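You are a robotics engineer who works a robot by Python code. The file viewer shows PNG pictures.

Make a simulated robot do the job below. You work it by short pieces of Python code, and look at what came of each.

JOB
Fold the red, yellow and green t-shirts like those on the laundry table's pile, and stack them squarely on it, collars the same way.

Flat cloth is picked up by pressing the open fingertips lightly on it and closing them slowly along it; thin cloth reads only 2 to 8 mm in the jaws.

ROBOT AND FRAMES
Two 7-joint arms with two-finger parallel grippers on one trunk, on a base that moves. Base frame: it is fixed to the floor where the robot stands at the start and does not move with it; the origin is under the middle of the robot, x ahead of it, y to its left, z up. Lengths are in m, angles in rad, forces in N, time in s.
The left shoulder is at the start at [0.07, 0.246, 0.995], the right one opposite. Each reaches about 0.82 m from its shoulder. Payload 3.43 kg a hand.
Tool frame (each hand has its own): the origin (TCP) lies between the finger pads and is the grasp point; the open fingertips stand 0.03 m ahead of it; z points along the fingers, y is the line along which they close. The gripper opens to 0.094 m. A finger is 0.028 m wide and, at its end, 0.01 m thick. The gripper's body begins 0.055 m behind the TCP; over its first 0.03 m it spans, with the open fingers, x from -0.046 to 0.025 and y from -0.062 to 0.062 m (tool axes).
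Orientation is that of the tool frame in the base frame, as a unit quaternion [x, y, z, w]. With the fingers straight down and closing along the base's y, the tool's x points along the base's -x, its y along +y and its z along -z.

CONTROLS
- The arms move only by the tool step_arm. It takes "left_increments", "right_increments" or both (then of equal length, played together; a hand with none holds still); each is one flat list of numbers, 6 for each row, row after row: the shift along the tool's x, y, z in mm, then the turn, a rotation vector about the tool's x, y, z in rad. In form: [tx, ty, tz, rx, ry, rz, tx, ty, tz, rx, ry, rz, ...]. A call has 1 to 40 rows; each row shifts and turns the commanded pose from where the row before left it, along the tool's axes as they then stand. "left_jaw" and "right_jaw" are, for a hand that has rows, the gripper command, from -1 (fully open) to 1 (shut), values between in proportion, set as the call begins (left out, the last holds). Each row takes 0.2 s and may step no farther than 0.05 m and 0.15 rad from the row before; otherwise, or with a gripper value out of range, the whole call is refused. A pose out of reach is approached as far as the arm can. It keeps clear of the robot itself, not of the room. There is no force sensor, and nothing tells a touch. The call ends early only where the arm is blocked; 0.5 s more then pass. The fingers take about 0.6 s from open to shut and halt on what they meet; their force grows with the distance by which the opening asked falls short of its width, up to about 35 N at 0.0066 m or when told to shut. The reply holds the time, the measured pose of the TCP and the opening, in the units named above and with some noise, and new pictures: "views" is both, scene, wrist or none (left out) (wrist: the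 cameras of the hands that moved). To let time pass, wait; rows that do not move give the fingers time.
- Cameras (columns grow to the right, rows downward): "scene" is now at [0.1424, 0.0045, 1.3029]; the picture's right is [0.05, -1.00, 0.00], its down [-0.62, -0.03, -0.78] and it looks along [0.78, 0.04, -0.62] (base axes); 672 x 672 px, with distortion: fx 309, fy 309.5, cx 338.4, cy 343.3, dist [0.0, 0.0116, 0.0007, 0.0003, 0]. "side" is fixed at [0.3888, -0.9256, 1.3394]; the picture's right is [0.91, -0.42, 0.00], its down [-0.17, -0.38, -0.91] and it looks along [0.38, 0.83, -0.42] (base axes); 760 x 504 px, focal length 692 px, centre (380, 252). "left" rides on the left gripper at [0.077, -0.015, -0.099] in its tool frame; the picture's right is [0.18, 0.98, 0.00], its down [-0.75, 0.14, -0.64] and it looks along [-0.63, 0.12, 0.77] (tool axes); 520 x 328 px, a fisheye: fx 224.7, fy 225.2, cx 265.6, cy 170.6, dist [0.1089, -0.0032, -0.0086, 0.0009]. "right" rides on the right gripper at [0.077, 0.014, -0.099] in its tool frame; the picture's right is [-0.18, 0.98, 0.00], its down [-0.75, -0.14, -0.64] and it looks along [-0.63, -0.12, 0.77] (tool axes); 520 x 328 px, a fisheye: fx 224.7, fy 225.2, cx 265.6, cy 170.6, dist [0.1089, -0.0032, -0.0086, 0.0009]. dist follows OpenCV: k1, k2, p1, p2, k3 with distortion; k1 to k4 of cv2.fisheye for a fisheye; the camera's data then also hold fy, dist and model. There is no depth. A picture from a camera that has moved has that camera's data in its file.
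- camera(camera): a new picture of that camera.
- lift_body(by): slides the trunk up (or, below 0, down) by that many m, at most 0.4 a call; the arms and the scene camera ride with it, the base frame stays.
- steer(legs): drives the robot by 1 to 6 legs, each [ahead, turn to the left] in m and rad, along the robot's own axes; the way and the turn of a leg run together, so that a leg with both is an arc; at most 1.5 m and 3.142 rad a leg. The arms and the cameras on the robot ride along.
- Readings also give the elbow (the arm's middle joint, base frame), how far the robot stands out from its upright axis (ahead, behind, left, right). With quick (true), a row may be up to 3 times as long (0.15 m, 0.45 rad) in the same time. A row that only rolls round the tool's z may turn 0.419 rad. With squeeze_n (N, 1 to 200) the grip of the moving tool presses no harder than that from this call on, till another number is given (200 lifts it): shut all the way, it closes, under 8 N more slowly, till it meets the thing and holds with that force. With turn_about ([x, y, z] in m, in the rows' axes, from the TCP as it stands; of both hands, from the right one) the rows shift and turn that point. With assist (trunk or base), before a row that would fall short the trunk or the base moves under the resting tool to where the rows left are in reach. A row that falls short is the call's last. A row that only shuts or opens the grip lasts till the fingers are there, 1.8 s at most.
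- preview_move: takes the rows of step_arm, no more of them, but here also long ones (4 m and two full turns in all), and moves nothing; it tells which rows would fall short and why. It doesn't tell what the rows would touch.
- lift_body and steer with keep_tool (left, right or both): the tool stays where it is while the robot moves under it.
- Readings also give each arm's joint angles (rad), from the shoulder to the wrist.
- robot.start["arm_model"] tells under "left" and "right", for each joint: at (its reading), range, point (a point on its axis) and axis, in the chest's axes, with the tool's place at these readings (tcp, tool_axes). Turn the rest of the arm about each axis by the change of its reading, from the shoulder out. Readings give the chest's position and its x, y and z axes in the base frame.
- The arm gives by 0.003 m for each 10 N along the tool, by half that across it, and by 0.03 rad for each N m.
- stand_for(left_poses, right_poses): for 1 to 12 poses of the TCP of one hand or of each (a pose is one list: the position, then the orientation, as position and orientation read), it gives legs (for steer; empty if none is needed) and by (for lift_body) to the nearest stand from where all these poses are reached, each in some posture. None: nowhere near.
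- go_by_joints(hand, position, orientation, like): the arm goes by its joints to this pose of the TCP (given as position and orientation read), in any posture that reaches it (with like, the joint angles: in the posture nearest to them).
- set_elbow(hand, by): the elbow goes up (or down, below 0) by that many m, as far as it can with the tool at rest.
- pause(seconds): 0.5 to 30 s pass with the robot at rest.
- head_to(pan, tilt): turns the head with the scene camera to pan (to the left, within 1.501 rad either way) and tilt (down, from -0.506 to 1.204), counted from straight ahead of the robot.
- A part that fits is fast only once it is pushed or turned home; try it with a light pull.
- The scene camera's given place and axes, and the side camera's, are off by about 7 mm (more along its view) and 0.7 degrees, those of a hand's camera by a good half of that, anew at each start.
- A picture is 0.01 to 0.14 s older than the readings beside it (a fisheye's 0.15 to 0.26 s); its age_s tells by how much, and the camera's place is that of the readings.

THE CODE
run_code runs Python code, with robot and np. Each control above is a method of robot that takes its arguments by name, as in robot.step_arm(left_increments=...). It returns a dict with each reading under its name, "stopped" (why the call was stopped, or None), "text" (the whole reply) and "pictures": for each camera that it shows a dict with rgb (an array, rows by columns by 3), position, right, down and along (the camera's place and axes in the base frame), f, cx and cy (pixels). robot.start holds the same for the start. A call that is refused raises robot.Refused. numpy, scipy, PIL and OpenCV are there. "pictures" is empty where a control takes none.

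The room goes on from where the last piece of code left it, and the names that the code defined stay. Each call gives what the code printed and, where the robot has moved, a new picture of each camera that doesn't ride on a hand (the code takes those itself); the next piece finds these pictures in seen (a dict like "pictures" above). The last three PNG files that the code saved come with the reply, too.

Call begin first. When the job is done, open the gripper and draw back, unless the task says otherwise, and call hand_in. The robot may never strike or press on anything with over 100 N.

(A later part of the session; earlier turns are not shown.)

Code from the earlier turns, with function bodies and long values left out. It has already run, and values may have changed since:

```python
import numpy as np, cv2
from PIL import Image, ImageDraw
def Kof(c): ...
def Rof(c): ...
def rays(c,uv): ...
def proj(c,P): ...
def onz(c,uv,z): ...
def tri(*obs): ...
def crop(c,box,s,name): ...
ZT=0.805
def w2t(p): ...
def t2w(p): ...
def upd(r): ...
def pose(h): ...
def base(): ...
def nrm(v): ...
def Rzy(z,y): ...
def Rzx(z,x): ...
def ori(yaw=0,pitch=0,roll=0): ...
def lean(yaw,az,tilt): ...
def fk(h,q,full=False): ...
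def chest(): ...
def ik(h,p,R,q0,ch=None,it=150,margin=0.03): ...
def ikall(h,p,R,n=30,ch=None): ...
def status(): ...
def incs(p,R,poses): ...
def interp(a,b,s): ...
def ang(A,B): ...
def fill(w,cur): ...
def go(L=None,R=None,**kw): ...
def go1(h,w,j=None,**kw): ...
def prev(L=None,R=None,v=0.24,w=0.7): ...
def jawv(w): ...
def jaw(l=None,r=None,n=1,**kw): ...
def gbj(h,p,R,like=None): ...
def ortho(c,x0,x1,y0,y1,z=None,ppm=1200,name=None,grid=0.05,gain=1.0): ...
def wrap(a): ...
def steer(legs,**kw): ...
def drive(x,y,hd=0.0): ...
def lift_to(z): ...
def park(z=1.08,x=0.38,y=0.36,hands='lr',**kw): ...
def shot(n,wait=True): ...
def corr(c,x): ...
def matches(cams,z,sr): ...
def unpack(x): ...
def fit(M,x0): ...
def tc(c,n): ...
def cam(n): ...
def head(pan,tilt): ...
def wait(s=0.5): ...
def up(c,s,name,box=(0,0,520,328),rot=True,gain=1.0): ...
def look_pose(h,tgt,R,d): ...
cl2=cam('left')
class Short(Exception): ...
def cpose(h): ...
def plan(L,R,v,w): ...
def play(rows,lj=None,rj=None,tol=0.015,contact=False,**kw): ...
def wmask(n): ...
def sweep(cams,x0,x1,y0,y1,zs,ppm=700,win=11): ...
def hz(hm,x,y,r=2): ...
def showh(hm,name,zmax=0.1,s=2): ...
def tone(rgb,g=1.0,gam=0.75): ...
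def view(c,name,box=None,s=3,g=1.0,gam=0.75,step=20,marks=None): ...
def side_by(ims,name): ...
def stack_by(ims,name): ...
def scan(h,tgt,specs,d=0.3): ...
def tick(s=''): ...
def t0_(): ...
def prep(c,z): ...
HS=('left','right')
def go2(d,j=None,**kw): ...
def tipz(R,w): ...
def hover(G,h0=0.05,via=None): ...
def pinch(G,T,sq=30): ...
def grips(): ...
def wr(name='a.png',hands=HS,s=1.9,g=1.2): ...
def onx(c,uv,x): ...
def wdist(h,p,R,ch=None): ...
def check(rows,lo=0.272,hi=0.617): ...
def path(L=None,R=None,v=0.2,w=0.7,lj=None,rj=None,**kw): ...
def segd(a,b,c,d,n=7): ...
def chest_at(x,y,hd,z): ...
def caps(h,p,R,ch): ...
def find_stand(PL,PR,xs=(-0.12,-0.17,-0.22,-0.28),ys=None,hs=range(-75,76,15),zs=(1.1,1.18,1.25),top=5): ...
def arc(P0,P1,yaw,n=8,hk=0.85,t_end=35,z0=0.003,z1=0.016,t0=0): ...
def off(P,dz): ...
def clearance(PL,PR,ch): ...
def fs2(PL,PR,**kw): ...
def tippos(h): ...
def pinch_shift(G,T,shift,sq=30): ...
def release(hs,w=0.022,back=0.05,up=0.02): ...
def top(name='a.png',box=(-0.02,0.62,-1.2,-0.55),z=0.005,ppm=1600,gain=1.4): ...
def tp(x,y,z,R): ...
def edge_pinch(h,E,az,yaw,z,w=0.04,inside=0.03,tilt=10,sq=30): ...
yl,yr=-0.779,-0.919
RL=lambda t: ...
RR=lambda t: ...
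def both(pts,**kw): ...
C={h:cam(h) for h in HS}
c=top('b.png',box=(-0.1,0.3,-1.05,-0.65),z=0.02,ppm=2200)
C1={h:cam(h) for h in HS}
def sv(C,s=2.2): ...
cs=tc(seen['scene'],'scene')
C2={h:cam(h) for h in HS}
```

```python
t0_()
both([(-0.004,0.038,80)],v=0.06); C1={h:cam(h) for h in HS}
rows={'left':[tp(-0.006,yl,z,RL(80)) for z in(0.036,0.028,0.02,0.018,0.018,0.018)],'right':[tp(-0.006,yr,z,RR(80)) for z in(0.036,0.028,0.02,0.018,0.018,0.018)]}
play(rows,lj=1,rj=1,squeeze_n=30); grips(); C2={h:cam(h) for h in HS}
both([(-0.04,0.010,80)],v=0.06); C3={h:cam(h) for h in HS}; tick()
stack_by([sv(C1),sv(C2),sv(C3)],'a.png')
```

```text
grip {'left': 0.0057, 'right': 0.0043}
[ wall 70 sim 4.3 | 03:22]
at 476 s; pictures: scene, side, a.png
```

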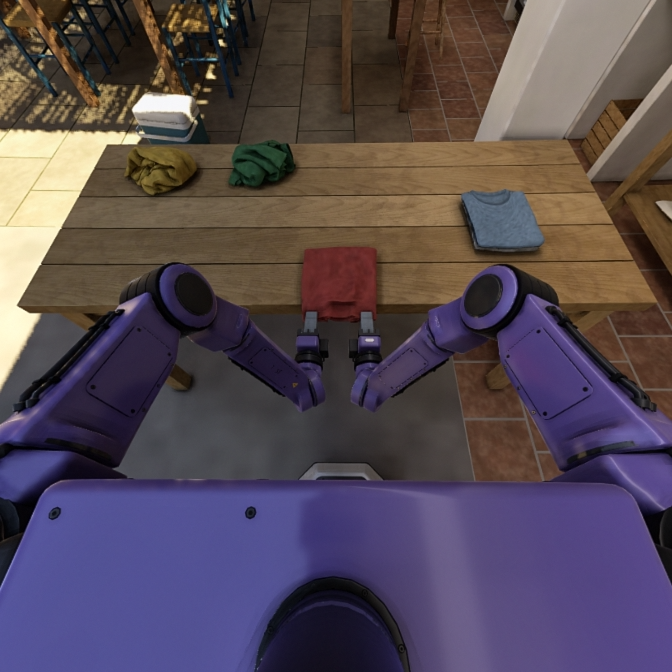

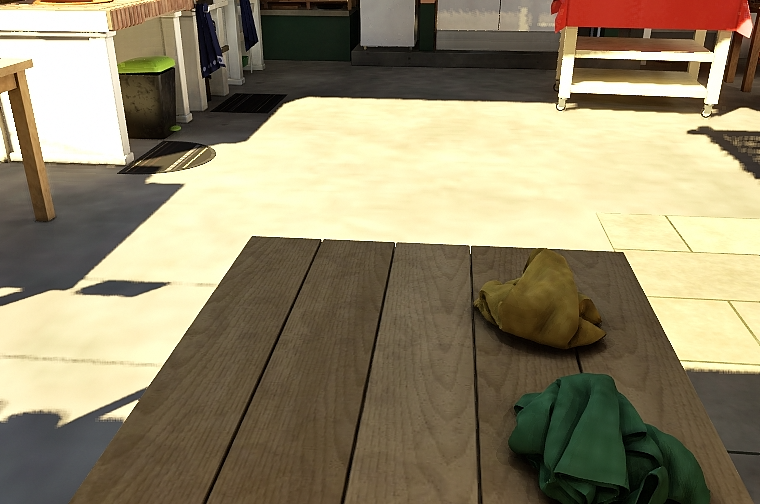

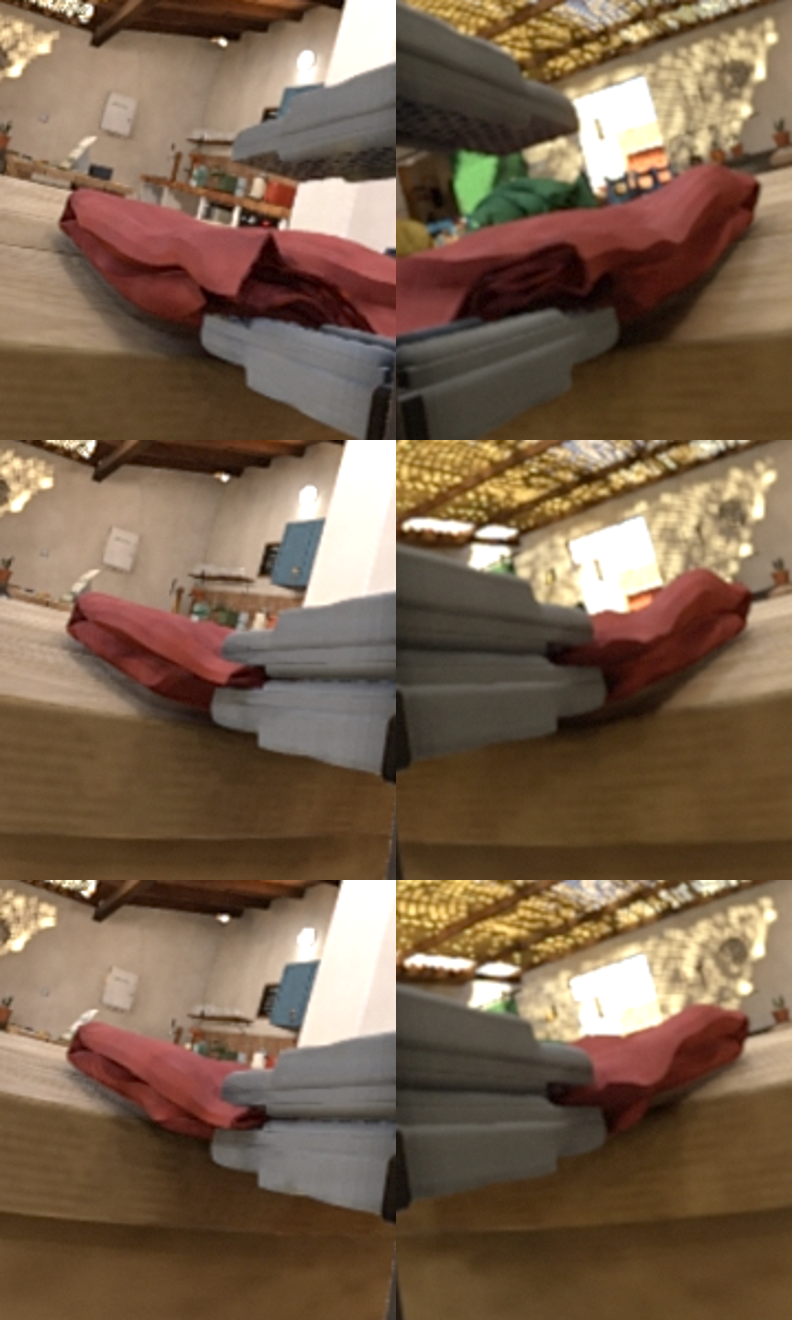

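```python
t0_()
both([(-0.04,0.002,88),(-0.04,-0.006,90)],v=0.06,lj=-1,rj=-1); wait(0.5); C1={h:cam(h) for h in HS}
both([(-0.007,-0.006,90)],v=0.08); C2={h:cam(h) for h in HS}; tick()
def sv(C,s=2.0): return Image.fromarray(np.hstack([np.array(view(C['left'],None,(150,20,380,200),s=s,g=1.5,step=0).rotate(-90,expand=True)),np.array(view(C['right'],None,(150,20,380,200),s=s,g=1.5,step=0).rotate(90,expand=True))]))
side_by([sv(C1),sv(C2)],'a.png')
```

```text
[ wall 21 sim 2.9 | 03:23]
at 479 s; pictures: scene, side, a.png
```

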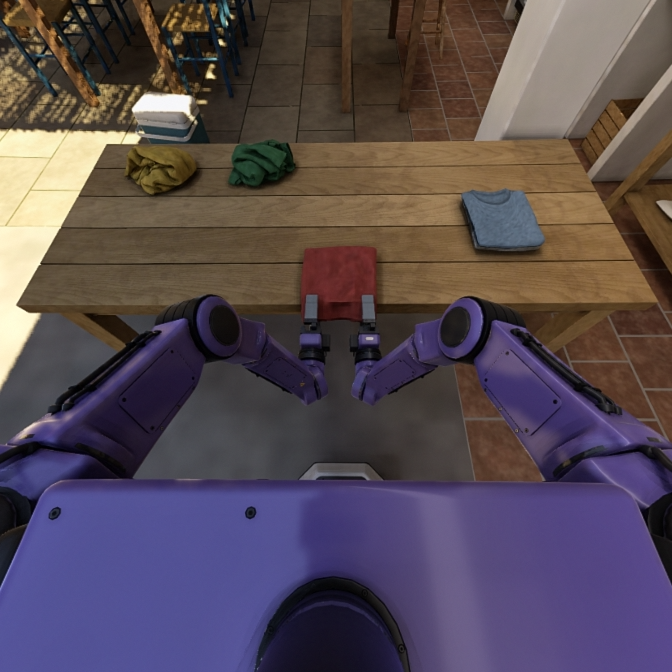

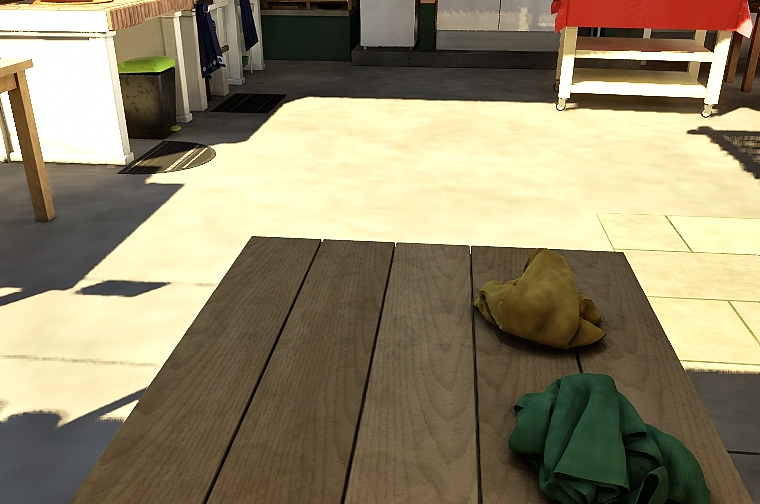

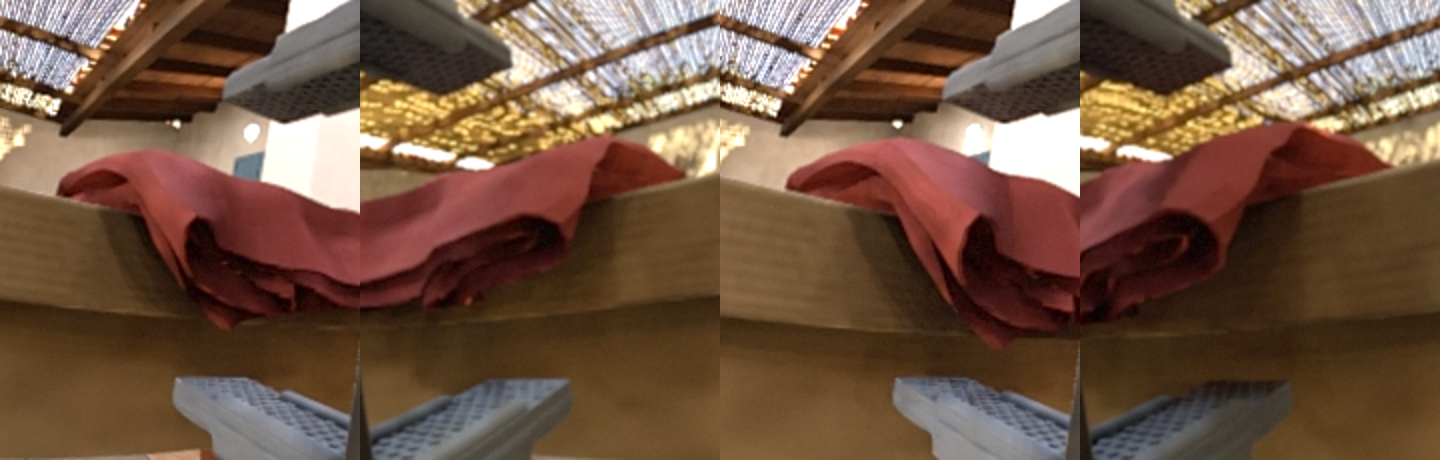

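```python
t0_()
pts=[(-0.007,-0.005),(-0.012,-0.001),(-0.018,0.003),(-0.021,0.006),(-0.021,0.006),(-0.021,0.006),(-0.021,0.006)]
play({'left':[tp(x,yl,z,RL(90)) for x,z in pts],'right':[tp(x,yr,z,RR(90)) for x,z in pts]},lj=1,rj=1,squeeze_n=30); grips()
C1={h:cam(h) for h in HS}; cs=cam('scene'); tick()
side_by([sv(C1,2.6),view(cs,None,(290,235,390,335),s=5,g=1.4)],'a.png')
view(cs,'b.png',(440,280,660,420),s=5,g=1.6)
```

```text
grip {'left': 0.0136, 'right': 0.0166}
[ wall 27 sim 2.1 | 03:23]
at 482 s; pictures: scene, side, a.png, b.png
```

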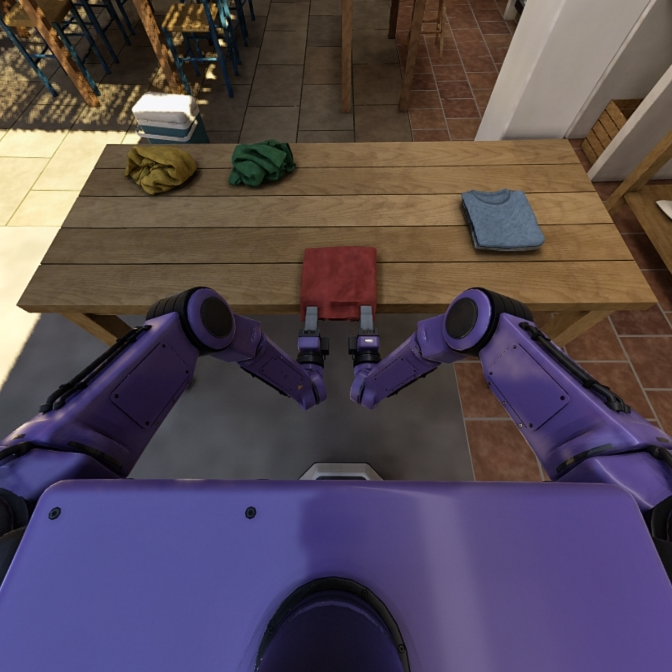

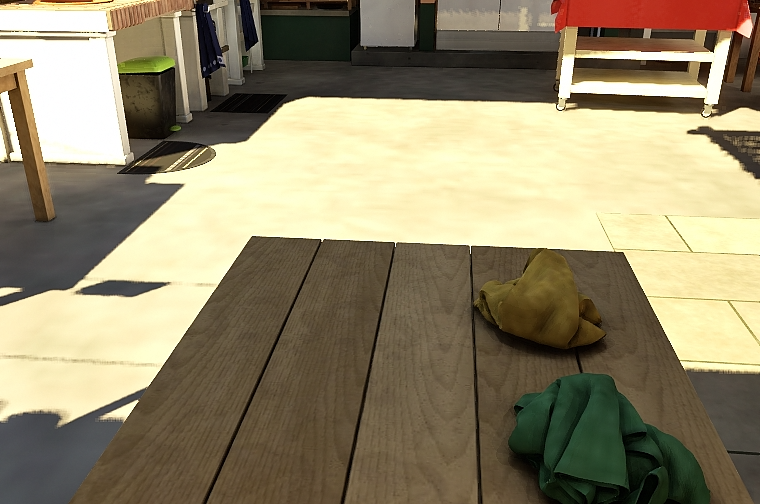

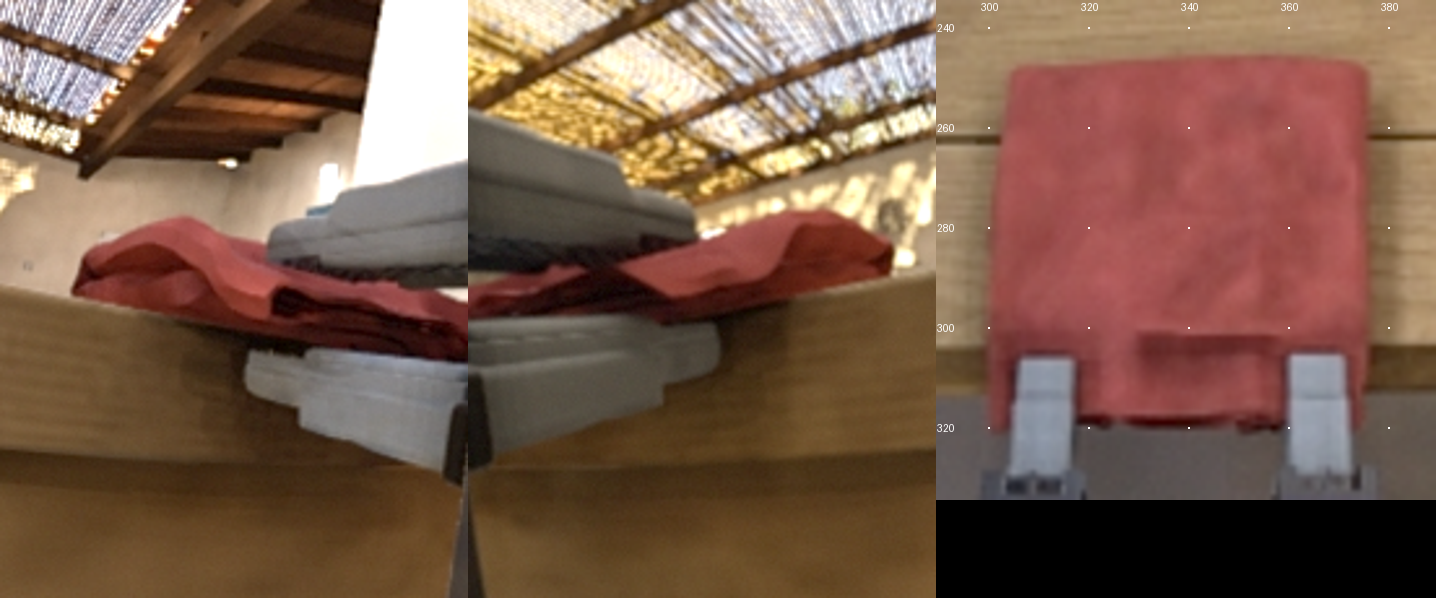

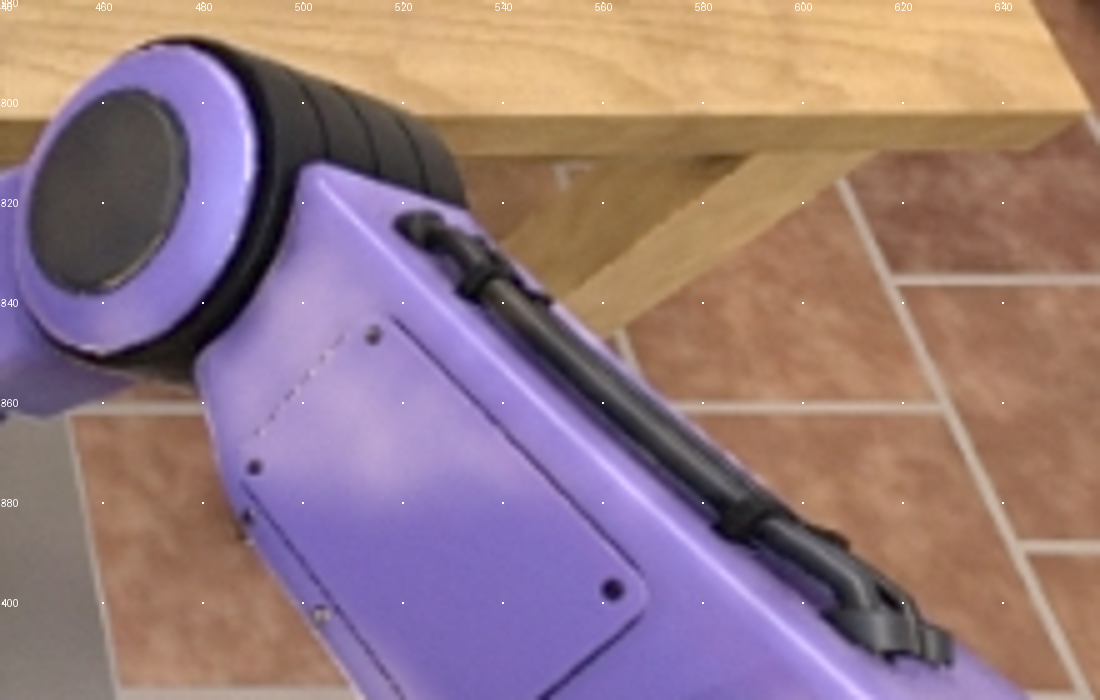

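```python
jaw(l=1,r=1); grips()
print('leg',onz(c,[(488,389),(509,390),(486,378),(192,390),(173,390)],0))
print('fold edge',onz(cs,[(306,248),(340,246.3),(374,247)],ZT+0.018),'ends',onz(cs,[(301,320),(374,319.5)],ZT+0.008),tippos('left'),tippos('right'))
for zt in(0.83,0.835,0.84): print(zt,onz(cs,[(462,191.5),(522,190),(543,246),(479,248)],zt)[:,:2].round(3).tolist())
# height of the pile from the hand camera and the head camera
print(tri((cl2,(480-735/3,220-320/3)),(cs,(462,192))))
for bx,by,hd,z in[(-0.1,-1.3,0,1.13),(-0.12,-1.32,0,1.1),(-0.14,-1.326,0,1.1)]:
    ch=chest_at(bx,by,hd,z)
    for t in(30,45,55): print(bx,by,z,t,[round(wdist(h,*tp(0.355,y,0.06,lean(yw,0,-t)),ch),3) for h,y,yw in(('left',-1.256,-90),('right',-1.396,90))])
```

```text
grip {'left': 0.0074, 'right': 0.0083}
leg [[ 0.0283 -1.5844  0.    ]
 [ 0.0235 -1.6868  0.    ]
 [ 0.0863 -1.5867  0.    ]
 [ 0.0203 -0.1011  0.    ]
 [ 0.0203 -0.0051  0.    ]]
fold edge [[ 0.1781 -0.7526  0.8175]
 [ 0.1841 -0.8505  0.8175]
 [ 0.181  -0.9484  0.8175]] ends [[-0.057  -0.7511  0.8075]
 [-0.0557 -0.9383  0.8075]] [-0.021  -0.7792  0.8056] [-0.02   -0.9182  0.8054]
0.83 [[0.398, -1.233], [0.402, -1.42], [0.169, -1.418], [0.164, -1.24]]
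0.835 [[0.392, -1.23], [0.396, -1.416], [0.165, -1.414], [0.159, -1.237]]
0.84 [[0.385, -1.228], [0.389, -1.412], [0.16, -1.41], [0.154, -1.234]]
(array([ 0.3811, -1.2259,  0.8411]), [0.0005126624314876451, 0.0005126624314879869])
-0.1 -1.3 1.13 30 [np.float64(0.541), np.float64(0.523)]
-0.1 -1.3 1.13 45 [np.float64(0.588), np.float64(0.573)]
-0.1 -1.3 1.13 55 [np.float64(0.617), np.float64(0.602)]
-0.12 -1.32 1.1 30 [np.float64(0.548), np.float64(0.545)]
-0.12 -1.32 1.1 45 [np.float64(0.595), np.float64(0.592)]
-0.12 -1.32 1.1 55 [np.float64(0.623), np.float64(0.62)]
-0.14 -1.326 1.1 30 [np.float64(0.565), np.float64(0.565)]
-0.14 -1.326 1.1 45 [np.float64(0.613), np.float64(0.613)]
-0.14 -1.326 1.1 55 [np.float64(0.641), np.float64(0.641)]
at 483 s; pictures: scene, side
```

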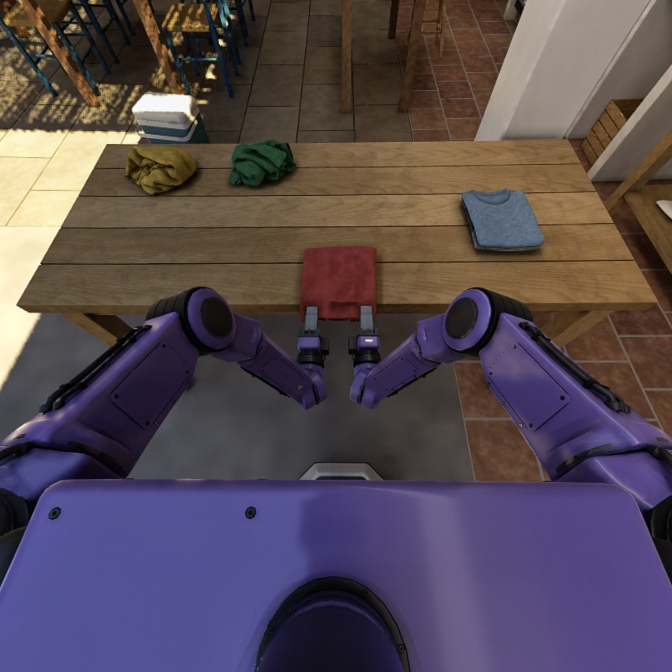

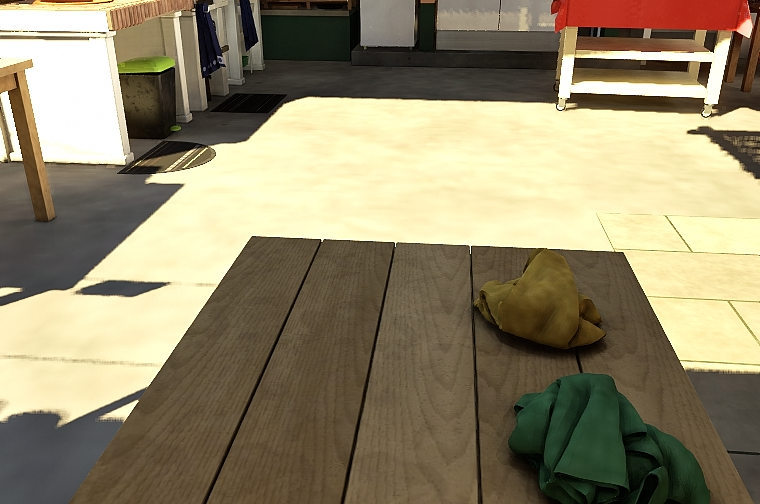

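```python
t0_()
both([(-0.02,0.06,75),(0.0,0.14,48),(0.03,0.22,22),(0.04,0.30,0)],v=0.2,w=0.7); grips(); tick()
cs=cam('scene'); C1={h:cam(h) for h in HS}
side_by([view(cs,None,(270,150,410,320),s=4,g=1.5),view(C1['left'],None,(170,0,360,200),s=3.4,g=1.5)],'a.png'); status()
```

```text
grip {'left': 0.007, 'right': 0.008}
[ wall 66 sim 3.2 | 03:26]
L [ 0.0393 -0.7782  1.1287] z [-0. -0. -1.] y [ 1. -0. -0.] grip 0.007 q [ 2.06  0.07  0.87  0.89 -0.24 -1.73 -0.46] elb [-0.25 -0.61  1.34]
R [ 0.0395 -0.9163  1.1292] z [ 0.01 -0.   -1.  ] y [-1.    0.   -0.01] grip 0.008 q [ 2.04  0.05  0.9   0.87 -0.27 -1.74 -0.43] elb [-0.25 -1.09  1.34]
base [-0.5853 -0.8522  0.003 ] chest z 1.2235 t 486.3
at 487 s; pictures: scene, side, a.png
```

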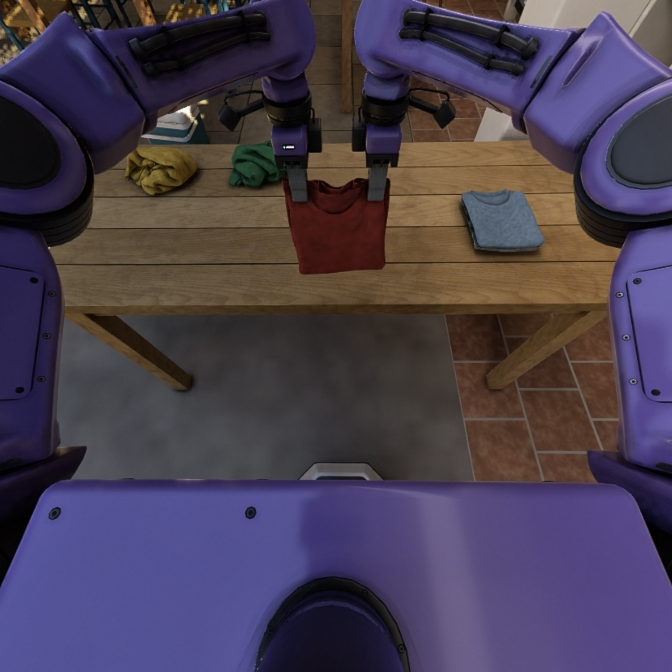

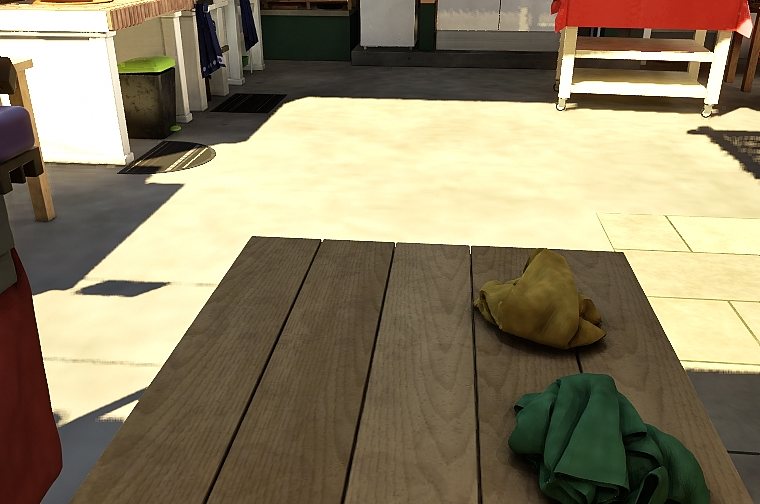

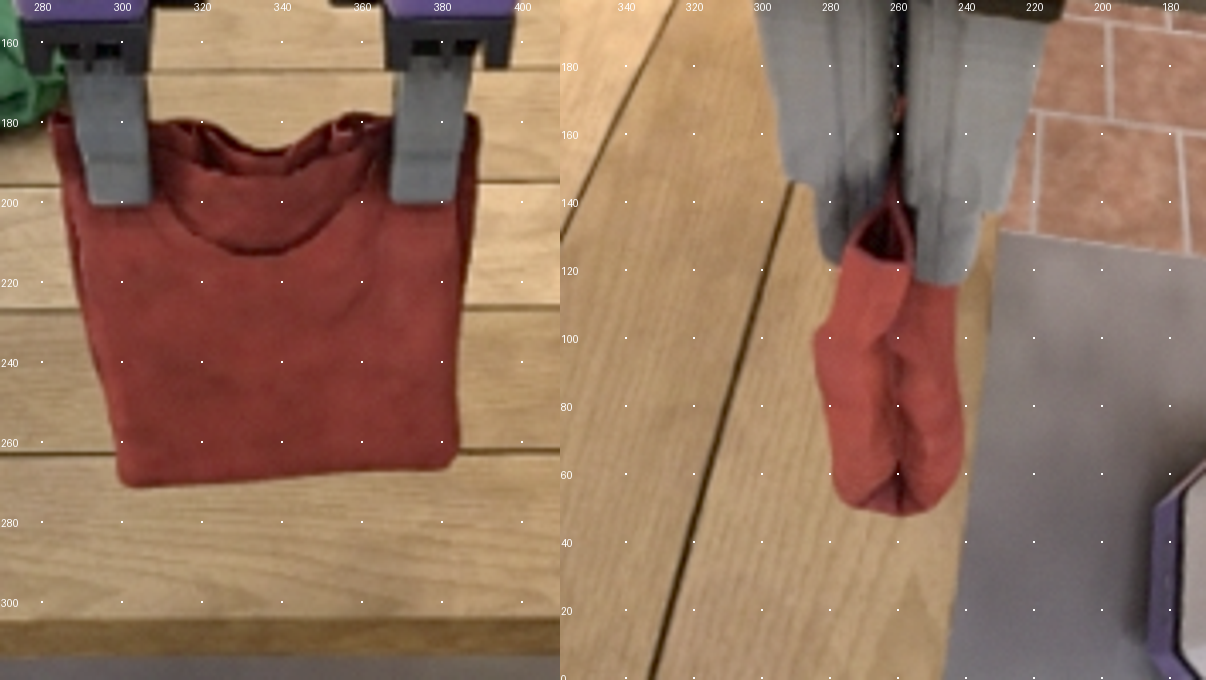

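```python
t0_()
both([(-0.19,0.385,0)],v=0.22); lift_to(1.135); tick('in')
drive(-0.17,-1.305,0); tick('drive'); status(); grips()
cs=cam('scene')
```

```text
[in wall 62 sim 6.0 | 03:27]
base [-0.1733 -1.3077  0.001 ]
[drive wall 81 sim 8.4 | 03:28]
L [ 0.2264 -1.2376  1.1281] z [ 0.    0.01 -1.  ] y [1.   0.01 0.  ] grip 0.007 q [ 2.67  0.43  0.95  1.9  -0.17 -1.61 -0.06] elb [ 0.04 -0.96  1.37]
R [ 0.2263 -1.3788  1.1301] z [-0.01  0.   -1.  ] y [-1.    0.    0.01] grip 0.0079 q [ 2.63  0.44  0.99  1.88 -0.18 -1.64 -0.03] elb [ 0.04 -1.66  1.36]
base [-0.1733 -1.3077  0.001 ] chest z 1.135 t 500.7
grip {'left': 0.007, 'right': 0.0079}
at 501 s; pictures: scene, side
```

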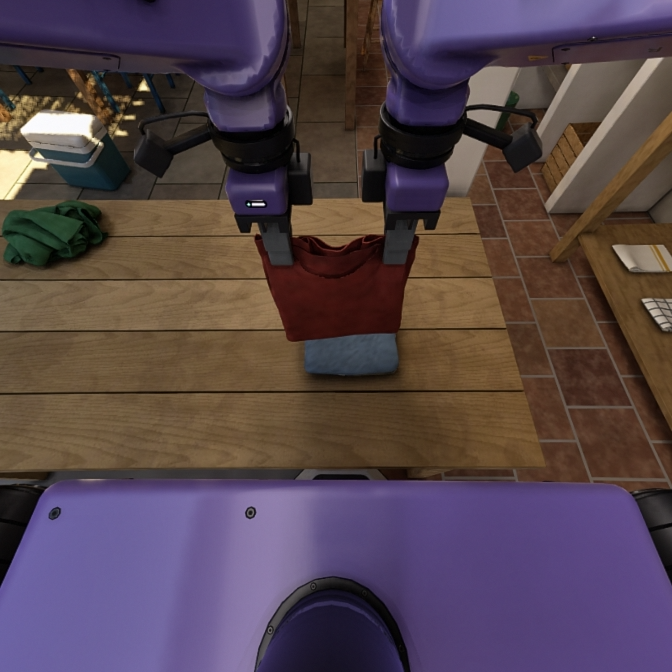

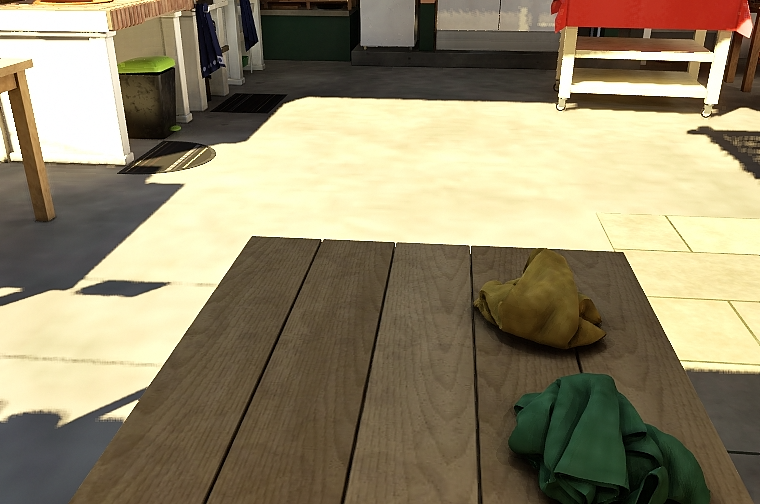

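```python
t0_()
print(onz(cs,[(304,360),(308,373),(352,377),(394,373),(399,360)],0.828))
steer([[0.075,0]]); print(base())
src=r'''
def pair(x,y,z,t,a=0,hs=0.07):
    "both fingertips: middle at x,y; pair turned by a deg; leaned by t deg along that heading"
    d=np.array([-np.sin(np.radians(a)),np.cos(np.radians(a))])*hs
    return tp(x+d[0],y+d[1],z,lean(-90+a,a,t)),tp(x-d[0],y-d[1],z,lean(90+a,a,t))
def pgo(pts,hs=0.07,**kw):
    P=[pair(*p,hs=hs) for p in pts]; return path(L=[p[0] for p in P],R=[p[1] for p in P],**kw)
'''
open('/workdir/lib.py','a').write(src); exec(src)
pgo([(0.205,-1.328,0.255,-8,2)],v=0.15); wait(0.5); tick()
cs=cam('scene'); C1={h:cam(h) for h in HS}
side_by([view(cs,None,(270,240,450,440),s=3.2,g=1.5),view(C1['left'],None,(170,0,360,200),s=2.4,g=1.5),view(C1['right'],None,(170,0,360,200),s=2.4,g=1.5)],'a.png'); status()
```

```text
[[ 0.2003 -1.2369  0.828 ]
 [ 0.1722 -1.2464  0.828 ]
 [ 0.1637 -1.3336  0.828 ]
 [ 0.172  -1.4169  0.828 ]
 [ 0.2    -1.4291  0.828 ]]
[-0.0916 -1.3109 -0.004 ]
[ wall 43 sim 4.0 | 03:30]
L [ 0.2065 -1.2569  1.0831] z [-0.14 -0.   -0.99] y [ 0.99  0.03 -0.14] grip 0.007 q [ 2.71  0.43  1.    2.15 -0.09 -1.46  0.05] elb [ 0.1  -0.96  1.38]
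R [ 0.2125 -1.3976  1.0841] z [-0.14 -0.01 -0.99] y [-0.99 -0.03  0.14] grip 0.0079 q [ 2.68  0.57  0.98  2.2  -0.15 -1.56  0.01] elb [ 0.1  -1.69  1.36]
base [-0.0916 -1.3109 -0.004 ] chest z 1.1337 t 504.7
at 505 s; pictures: scene, side, a.png
```

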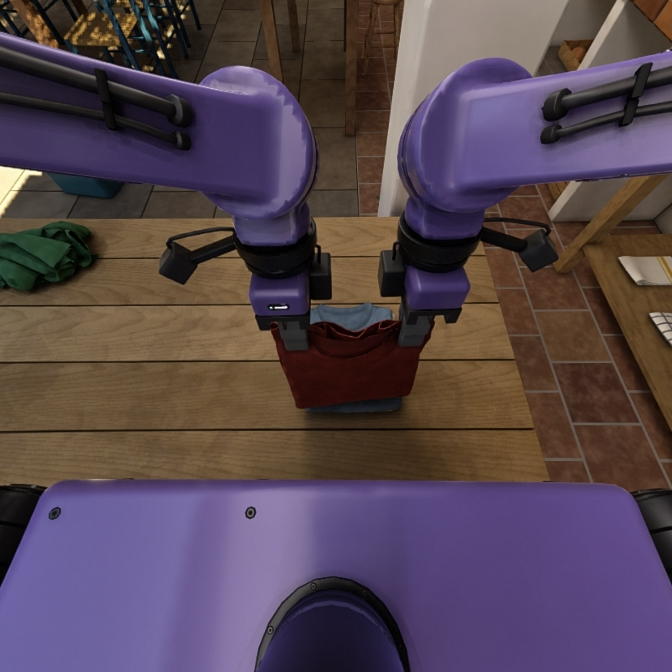

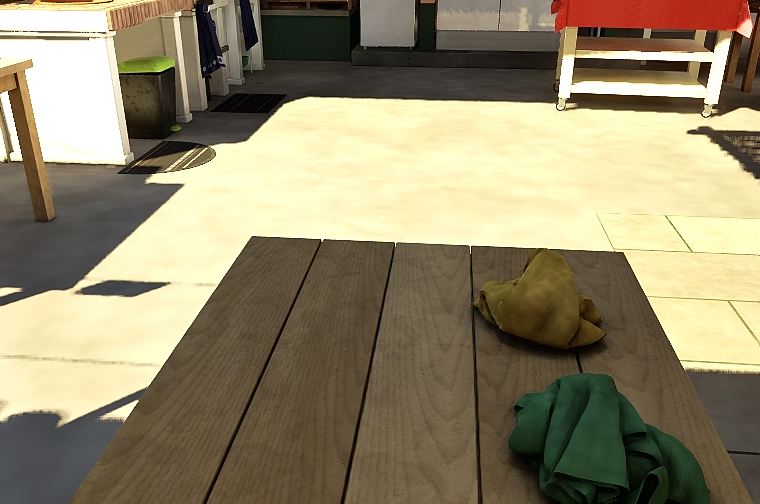

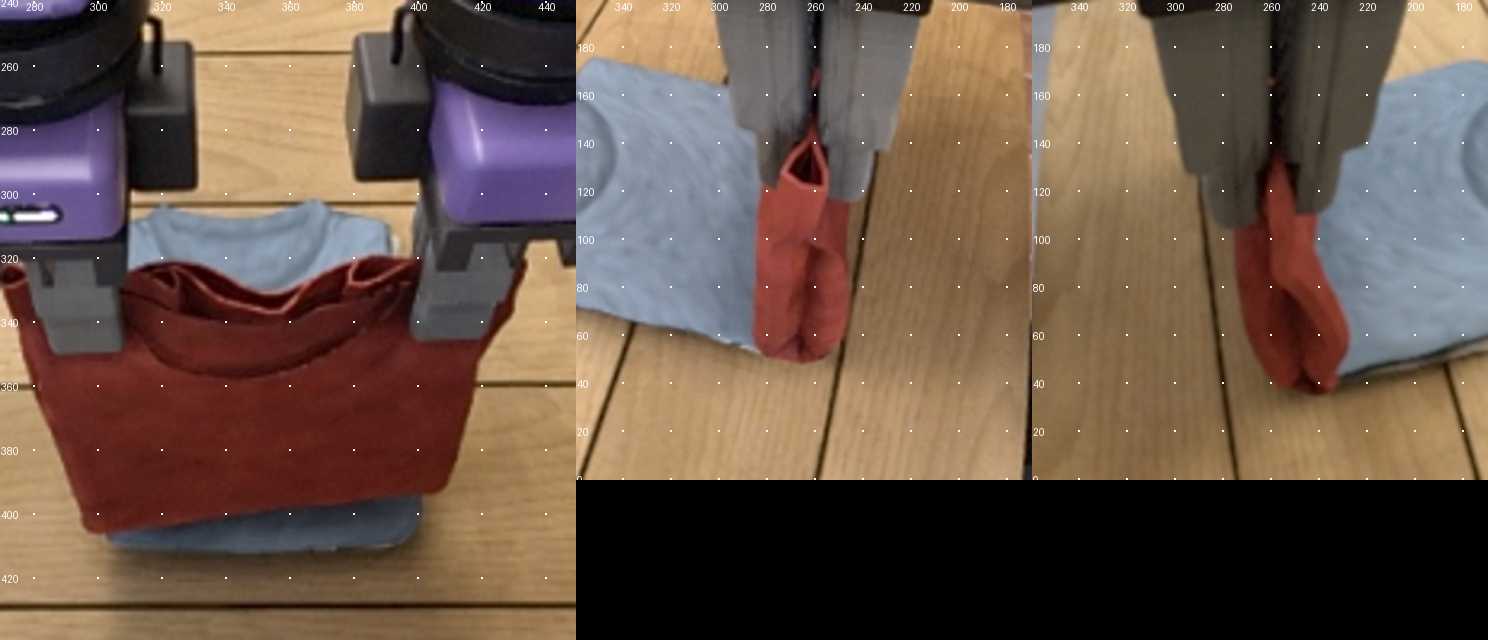

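```python
t0_()
pgo([(0.195,-1.330,0.255,-8,-2),(0.198,-1.330,0.236,-10,-2),(0.26,-1.328,0.205,-22,0),(0.32,-1.325,0.15,-35,1),(0.352,-1.323,0.10,-43,2)],v=0.15); tick()
cs=cam('scene'); C1={h:cam(h) for h in HS}
side_by([view(cs,None,(270,240,450,440),s=3.2,g=1.5),view(C1['left'],None,(130,0,360,200),s=2,g=1.5),view(C1['right'],None,(170,0,400,200),s=2,g=1.5)],'a.png'); status()
```

```text
[ wall 36 sim 3.0 | 03:31]
L [ 0.3715 -1.2525  0.9229] z [-0.68 -0.02 -0.73] y [ 0.73  0.02 -0.68] grip 0.0069 q [ 1.86  0.09  0.79  1.11  0.28 -2.05 -0.21] elb [ 0.26 -1.06  1.2 ]
R [ 0.3743 -1.3898  0.9213] z [-0.68 -0.02 -0.73] y [-0.73 -0.03  0.68] grip 0.0079 q [ 1.86  0.12  0.8   1.12  0.24 -2.11 -0.25] elb [ 0.26 -1.57  1.2 ]
base [-0.0916 -1.3109 -0.004 ] chest z 1.1352 t 507.7
at 508 s; pictures: scene, side, a.png
```

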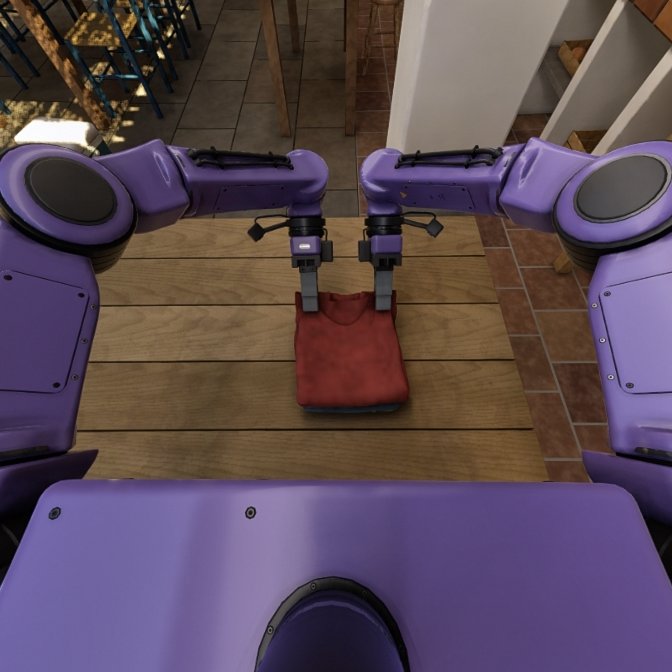

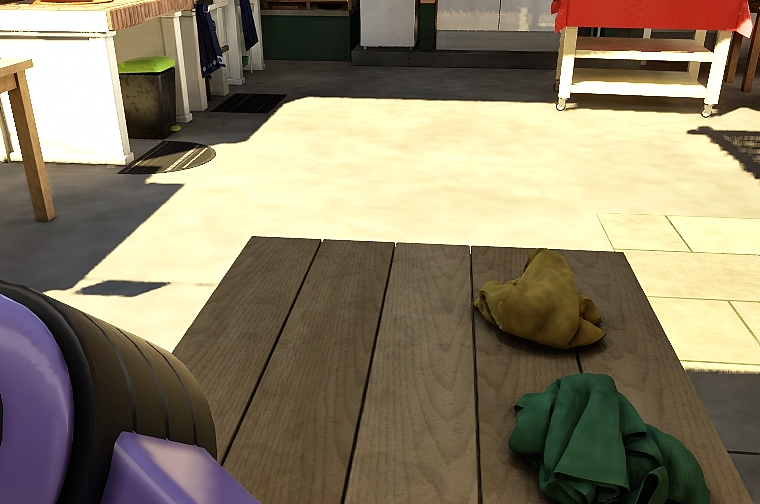

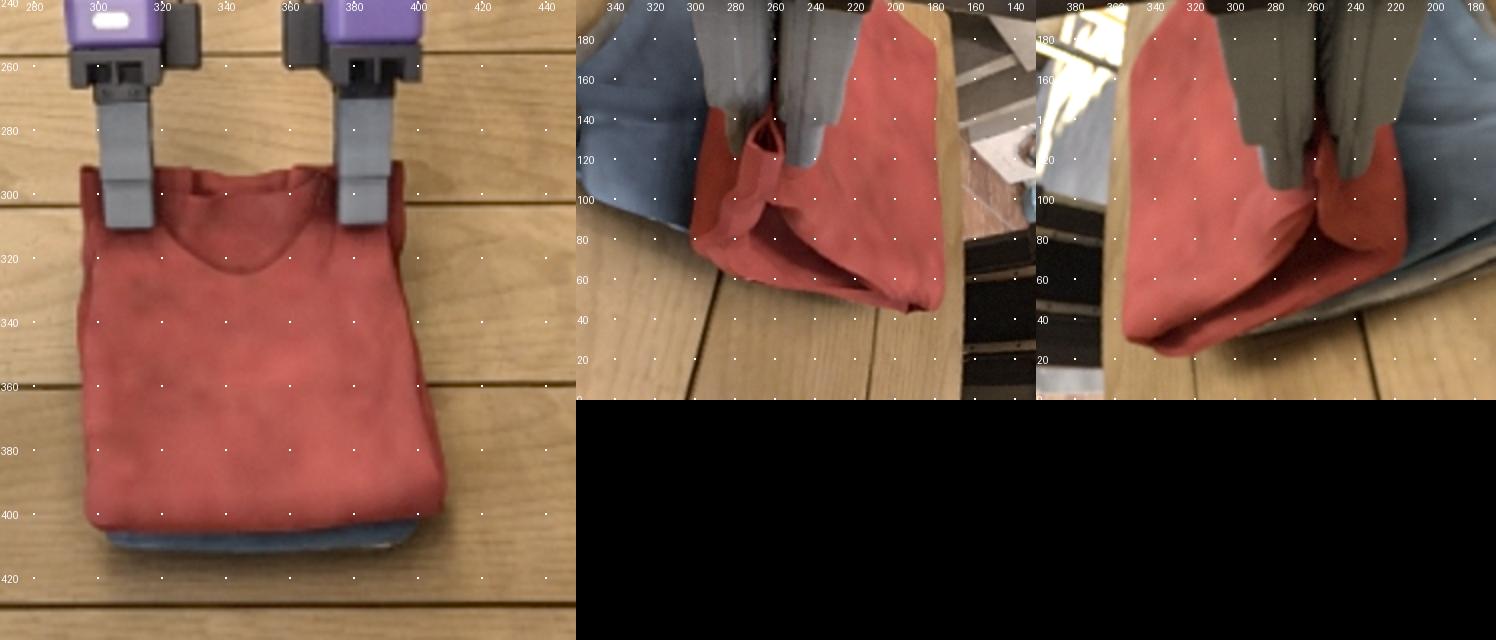

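```python
t0_()
print(onz(cs,[(296,395),(302,404),(350,404),(403,401),(409,388)],0.85))
pgo([(0.367,-1.323,0.07,-47,2),(0.372,-1.323,0.052,-50,2)],v=0.1); tick()
cs=cam('scene'); C1={h:cam(h) for h in HS}
print(onz(cs,[(296,395),(302,404),(350,404),(403,401),(409,388)],0.85))
side_by([view(cs,None,(270,240,450,440),s=3.2,g=1.5),view(C1['left'],None,(130,0,360,200),s=2,g=1.5),view(C1['right'],None,(170,0,400,200),s=2,g=1.5)],'a.png'); status()
```

```text
[[ 0.1956 -1.2288  0.85  ]
 [ 0.1786 -1.2408  0.85  ]
 [ 0.1786 -1.3285  0.85  ]
 [ 0.1842 -1.4254  0.85  ]
 [ 0.2089 -1.4388  0.85  ]]
[ wall 21 sim 1.8 | 03:32]
[[ 0.1954 -1.2288  0.85  ]
 [ 0.1785 -1.2408  0.85  ]
 [ 0.1785 -1.3285  0.85  ]
 [ 0.1841 -1.4255  0.85  ]
 [ 0.2088 -1.4389  0.85  ]]
L [ 0.3919 -1.2524  0.8722] z [-0.77 -0.03 -0.64] y [ 0.64  0.03 -0.77] grip 0.0071 q [ 1.59 -0.06  0.75  0.67  0.51 -2.38 -0.11] elb [ 0.27 -1.1   1.12]
R [ 0.3974 -1.394   0.8722] z [-0.77 -0.02 -0.64] y [-0.64 -0.02  0.77] grip 0.008 q [ 1.58 -0.04  0.74  0.65  0.51 -2.48 -0.15] elb [ 0.26 -1.52  1.12]
base [-0.0916 -1.3109 -0.004 ] chest z 1.1353 t 509.5
at 510 s; pictures: scene, side, a.png
```

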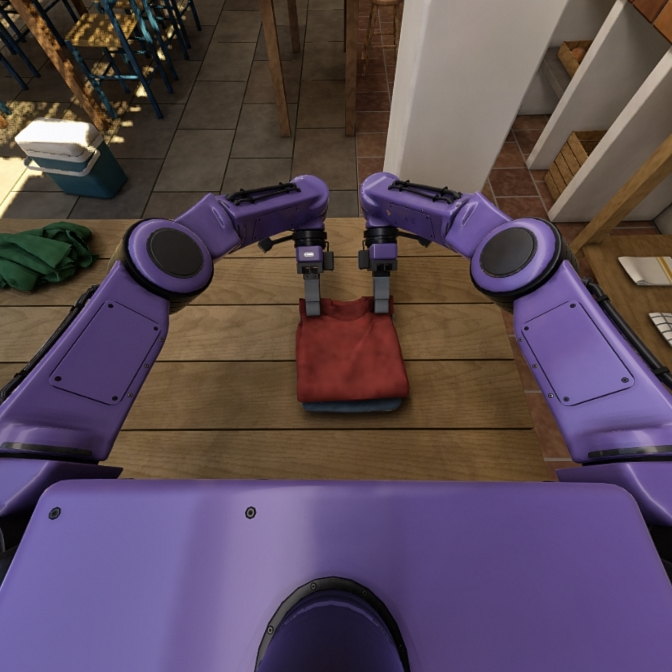

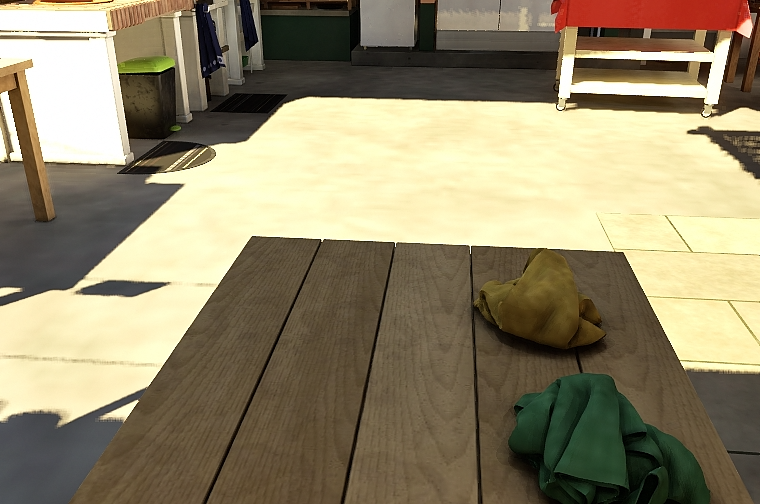

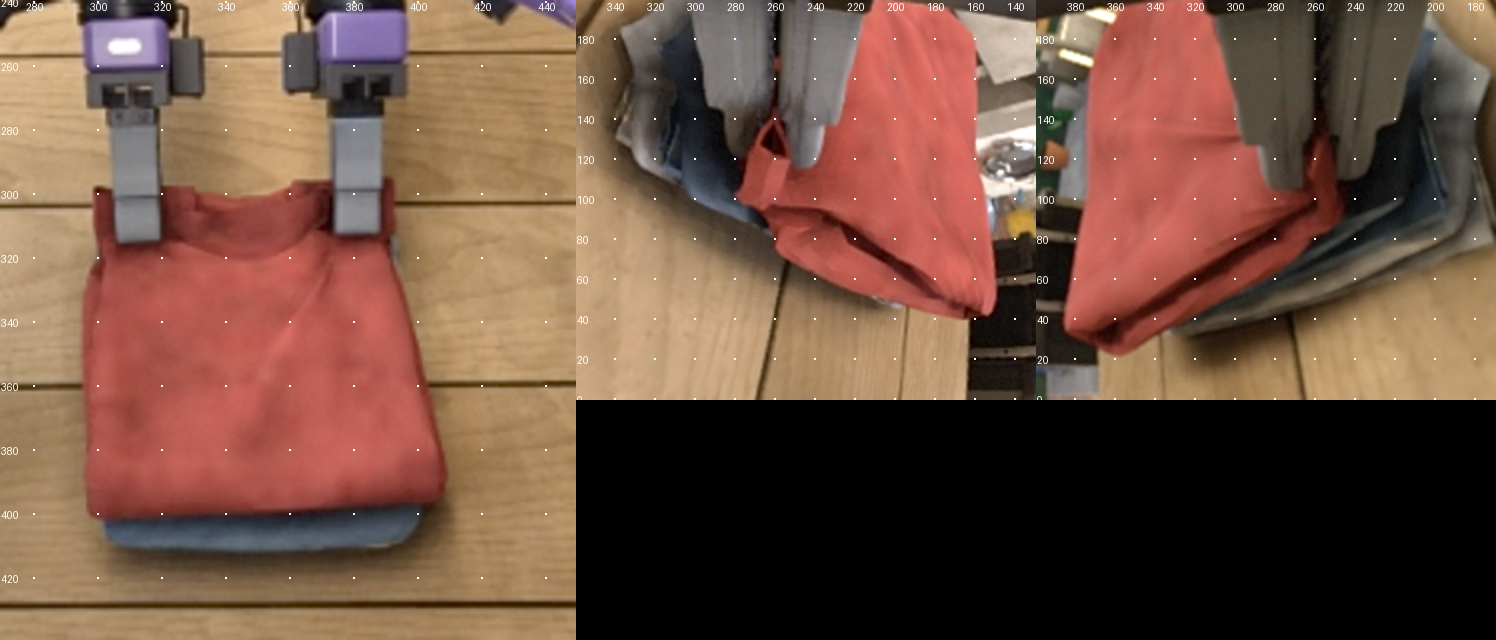

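```python
t0_()
pgo([(0.352,-1.323,0.10,-43,2),(0.31,-1.325,0.165,-33,1),(0.25,-1.328,0.225,-20,0),(0.19,-1.329,0.265,-8,-2)],v=0.18)
pgo([(0.180,-1.329,0.255,-8,-2)],v=0.1); wait(0.5)
pgo([(0.182,-1.329,0.234,-10,-2),(0.245,-1.328,0.2,-22,0),(0.305,-1.325,0.145,-35,1),(0.342,-1.323,0.097,-43,2),(0.358,-1.323,0.068,-48,2),(0.363,-1.323,0.052,-52,2)],v=0.15); tick()
cs=cam('scene'); C1={h:cam(h) for h in HS}
side_by([view(cs,None,(270,240,450,440),s=3.2,g=1.5),view(C1['left'],None,(130,0,360,200),s=2,g=1.5),view(C1['right'],None,(170,0,400,200),s=2,g=1.5)],'a.png'); status()
```

```text
[ wall 109 sim 9.1 | 03:34]
L [ 0.384  -1.2502  0.8743] z [-0.78 -0.03 -0.62] y [ 0.62  0.03 -0.78] grip 0.007 q [ 1.61 -0.05  0.74  0.72  0.52 -2.37 -0.11] elb [ 0.26 -1.1   1.13]
R [ 0.3884 -1.3931  0.8704] z [-0.79 -0.02 -0.61] y [-0.61 -0.02  0.79] grip 0.0079 q [ 1.58 -0.02  0.79  0.7   0.49 -2.48 -0.11] elb [ 0.27 -1.53  1.12]
base [-0.0916 -1.3109 -0.004 ] chest z 1.1359 t 518.6
at 519 s; pictures: scene, side, a.png
```

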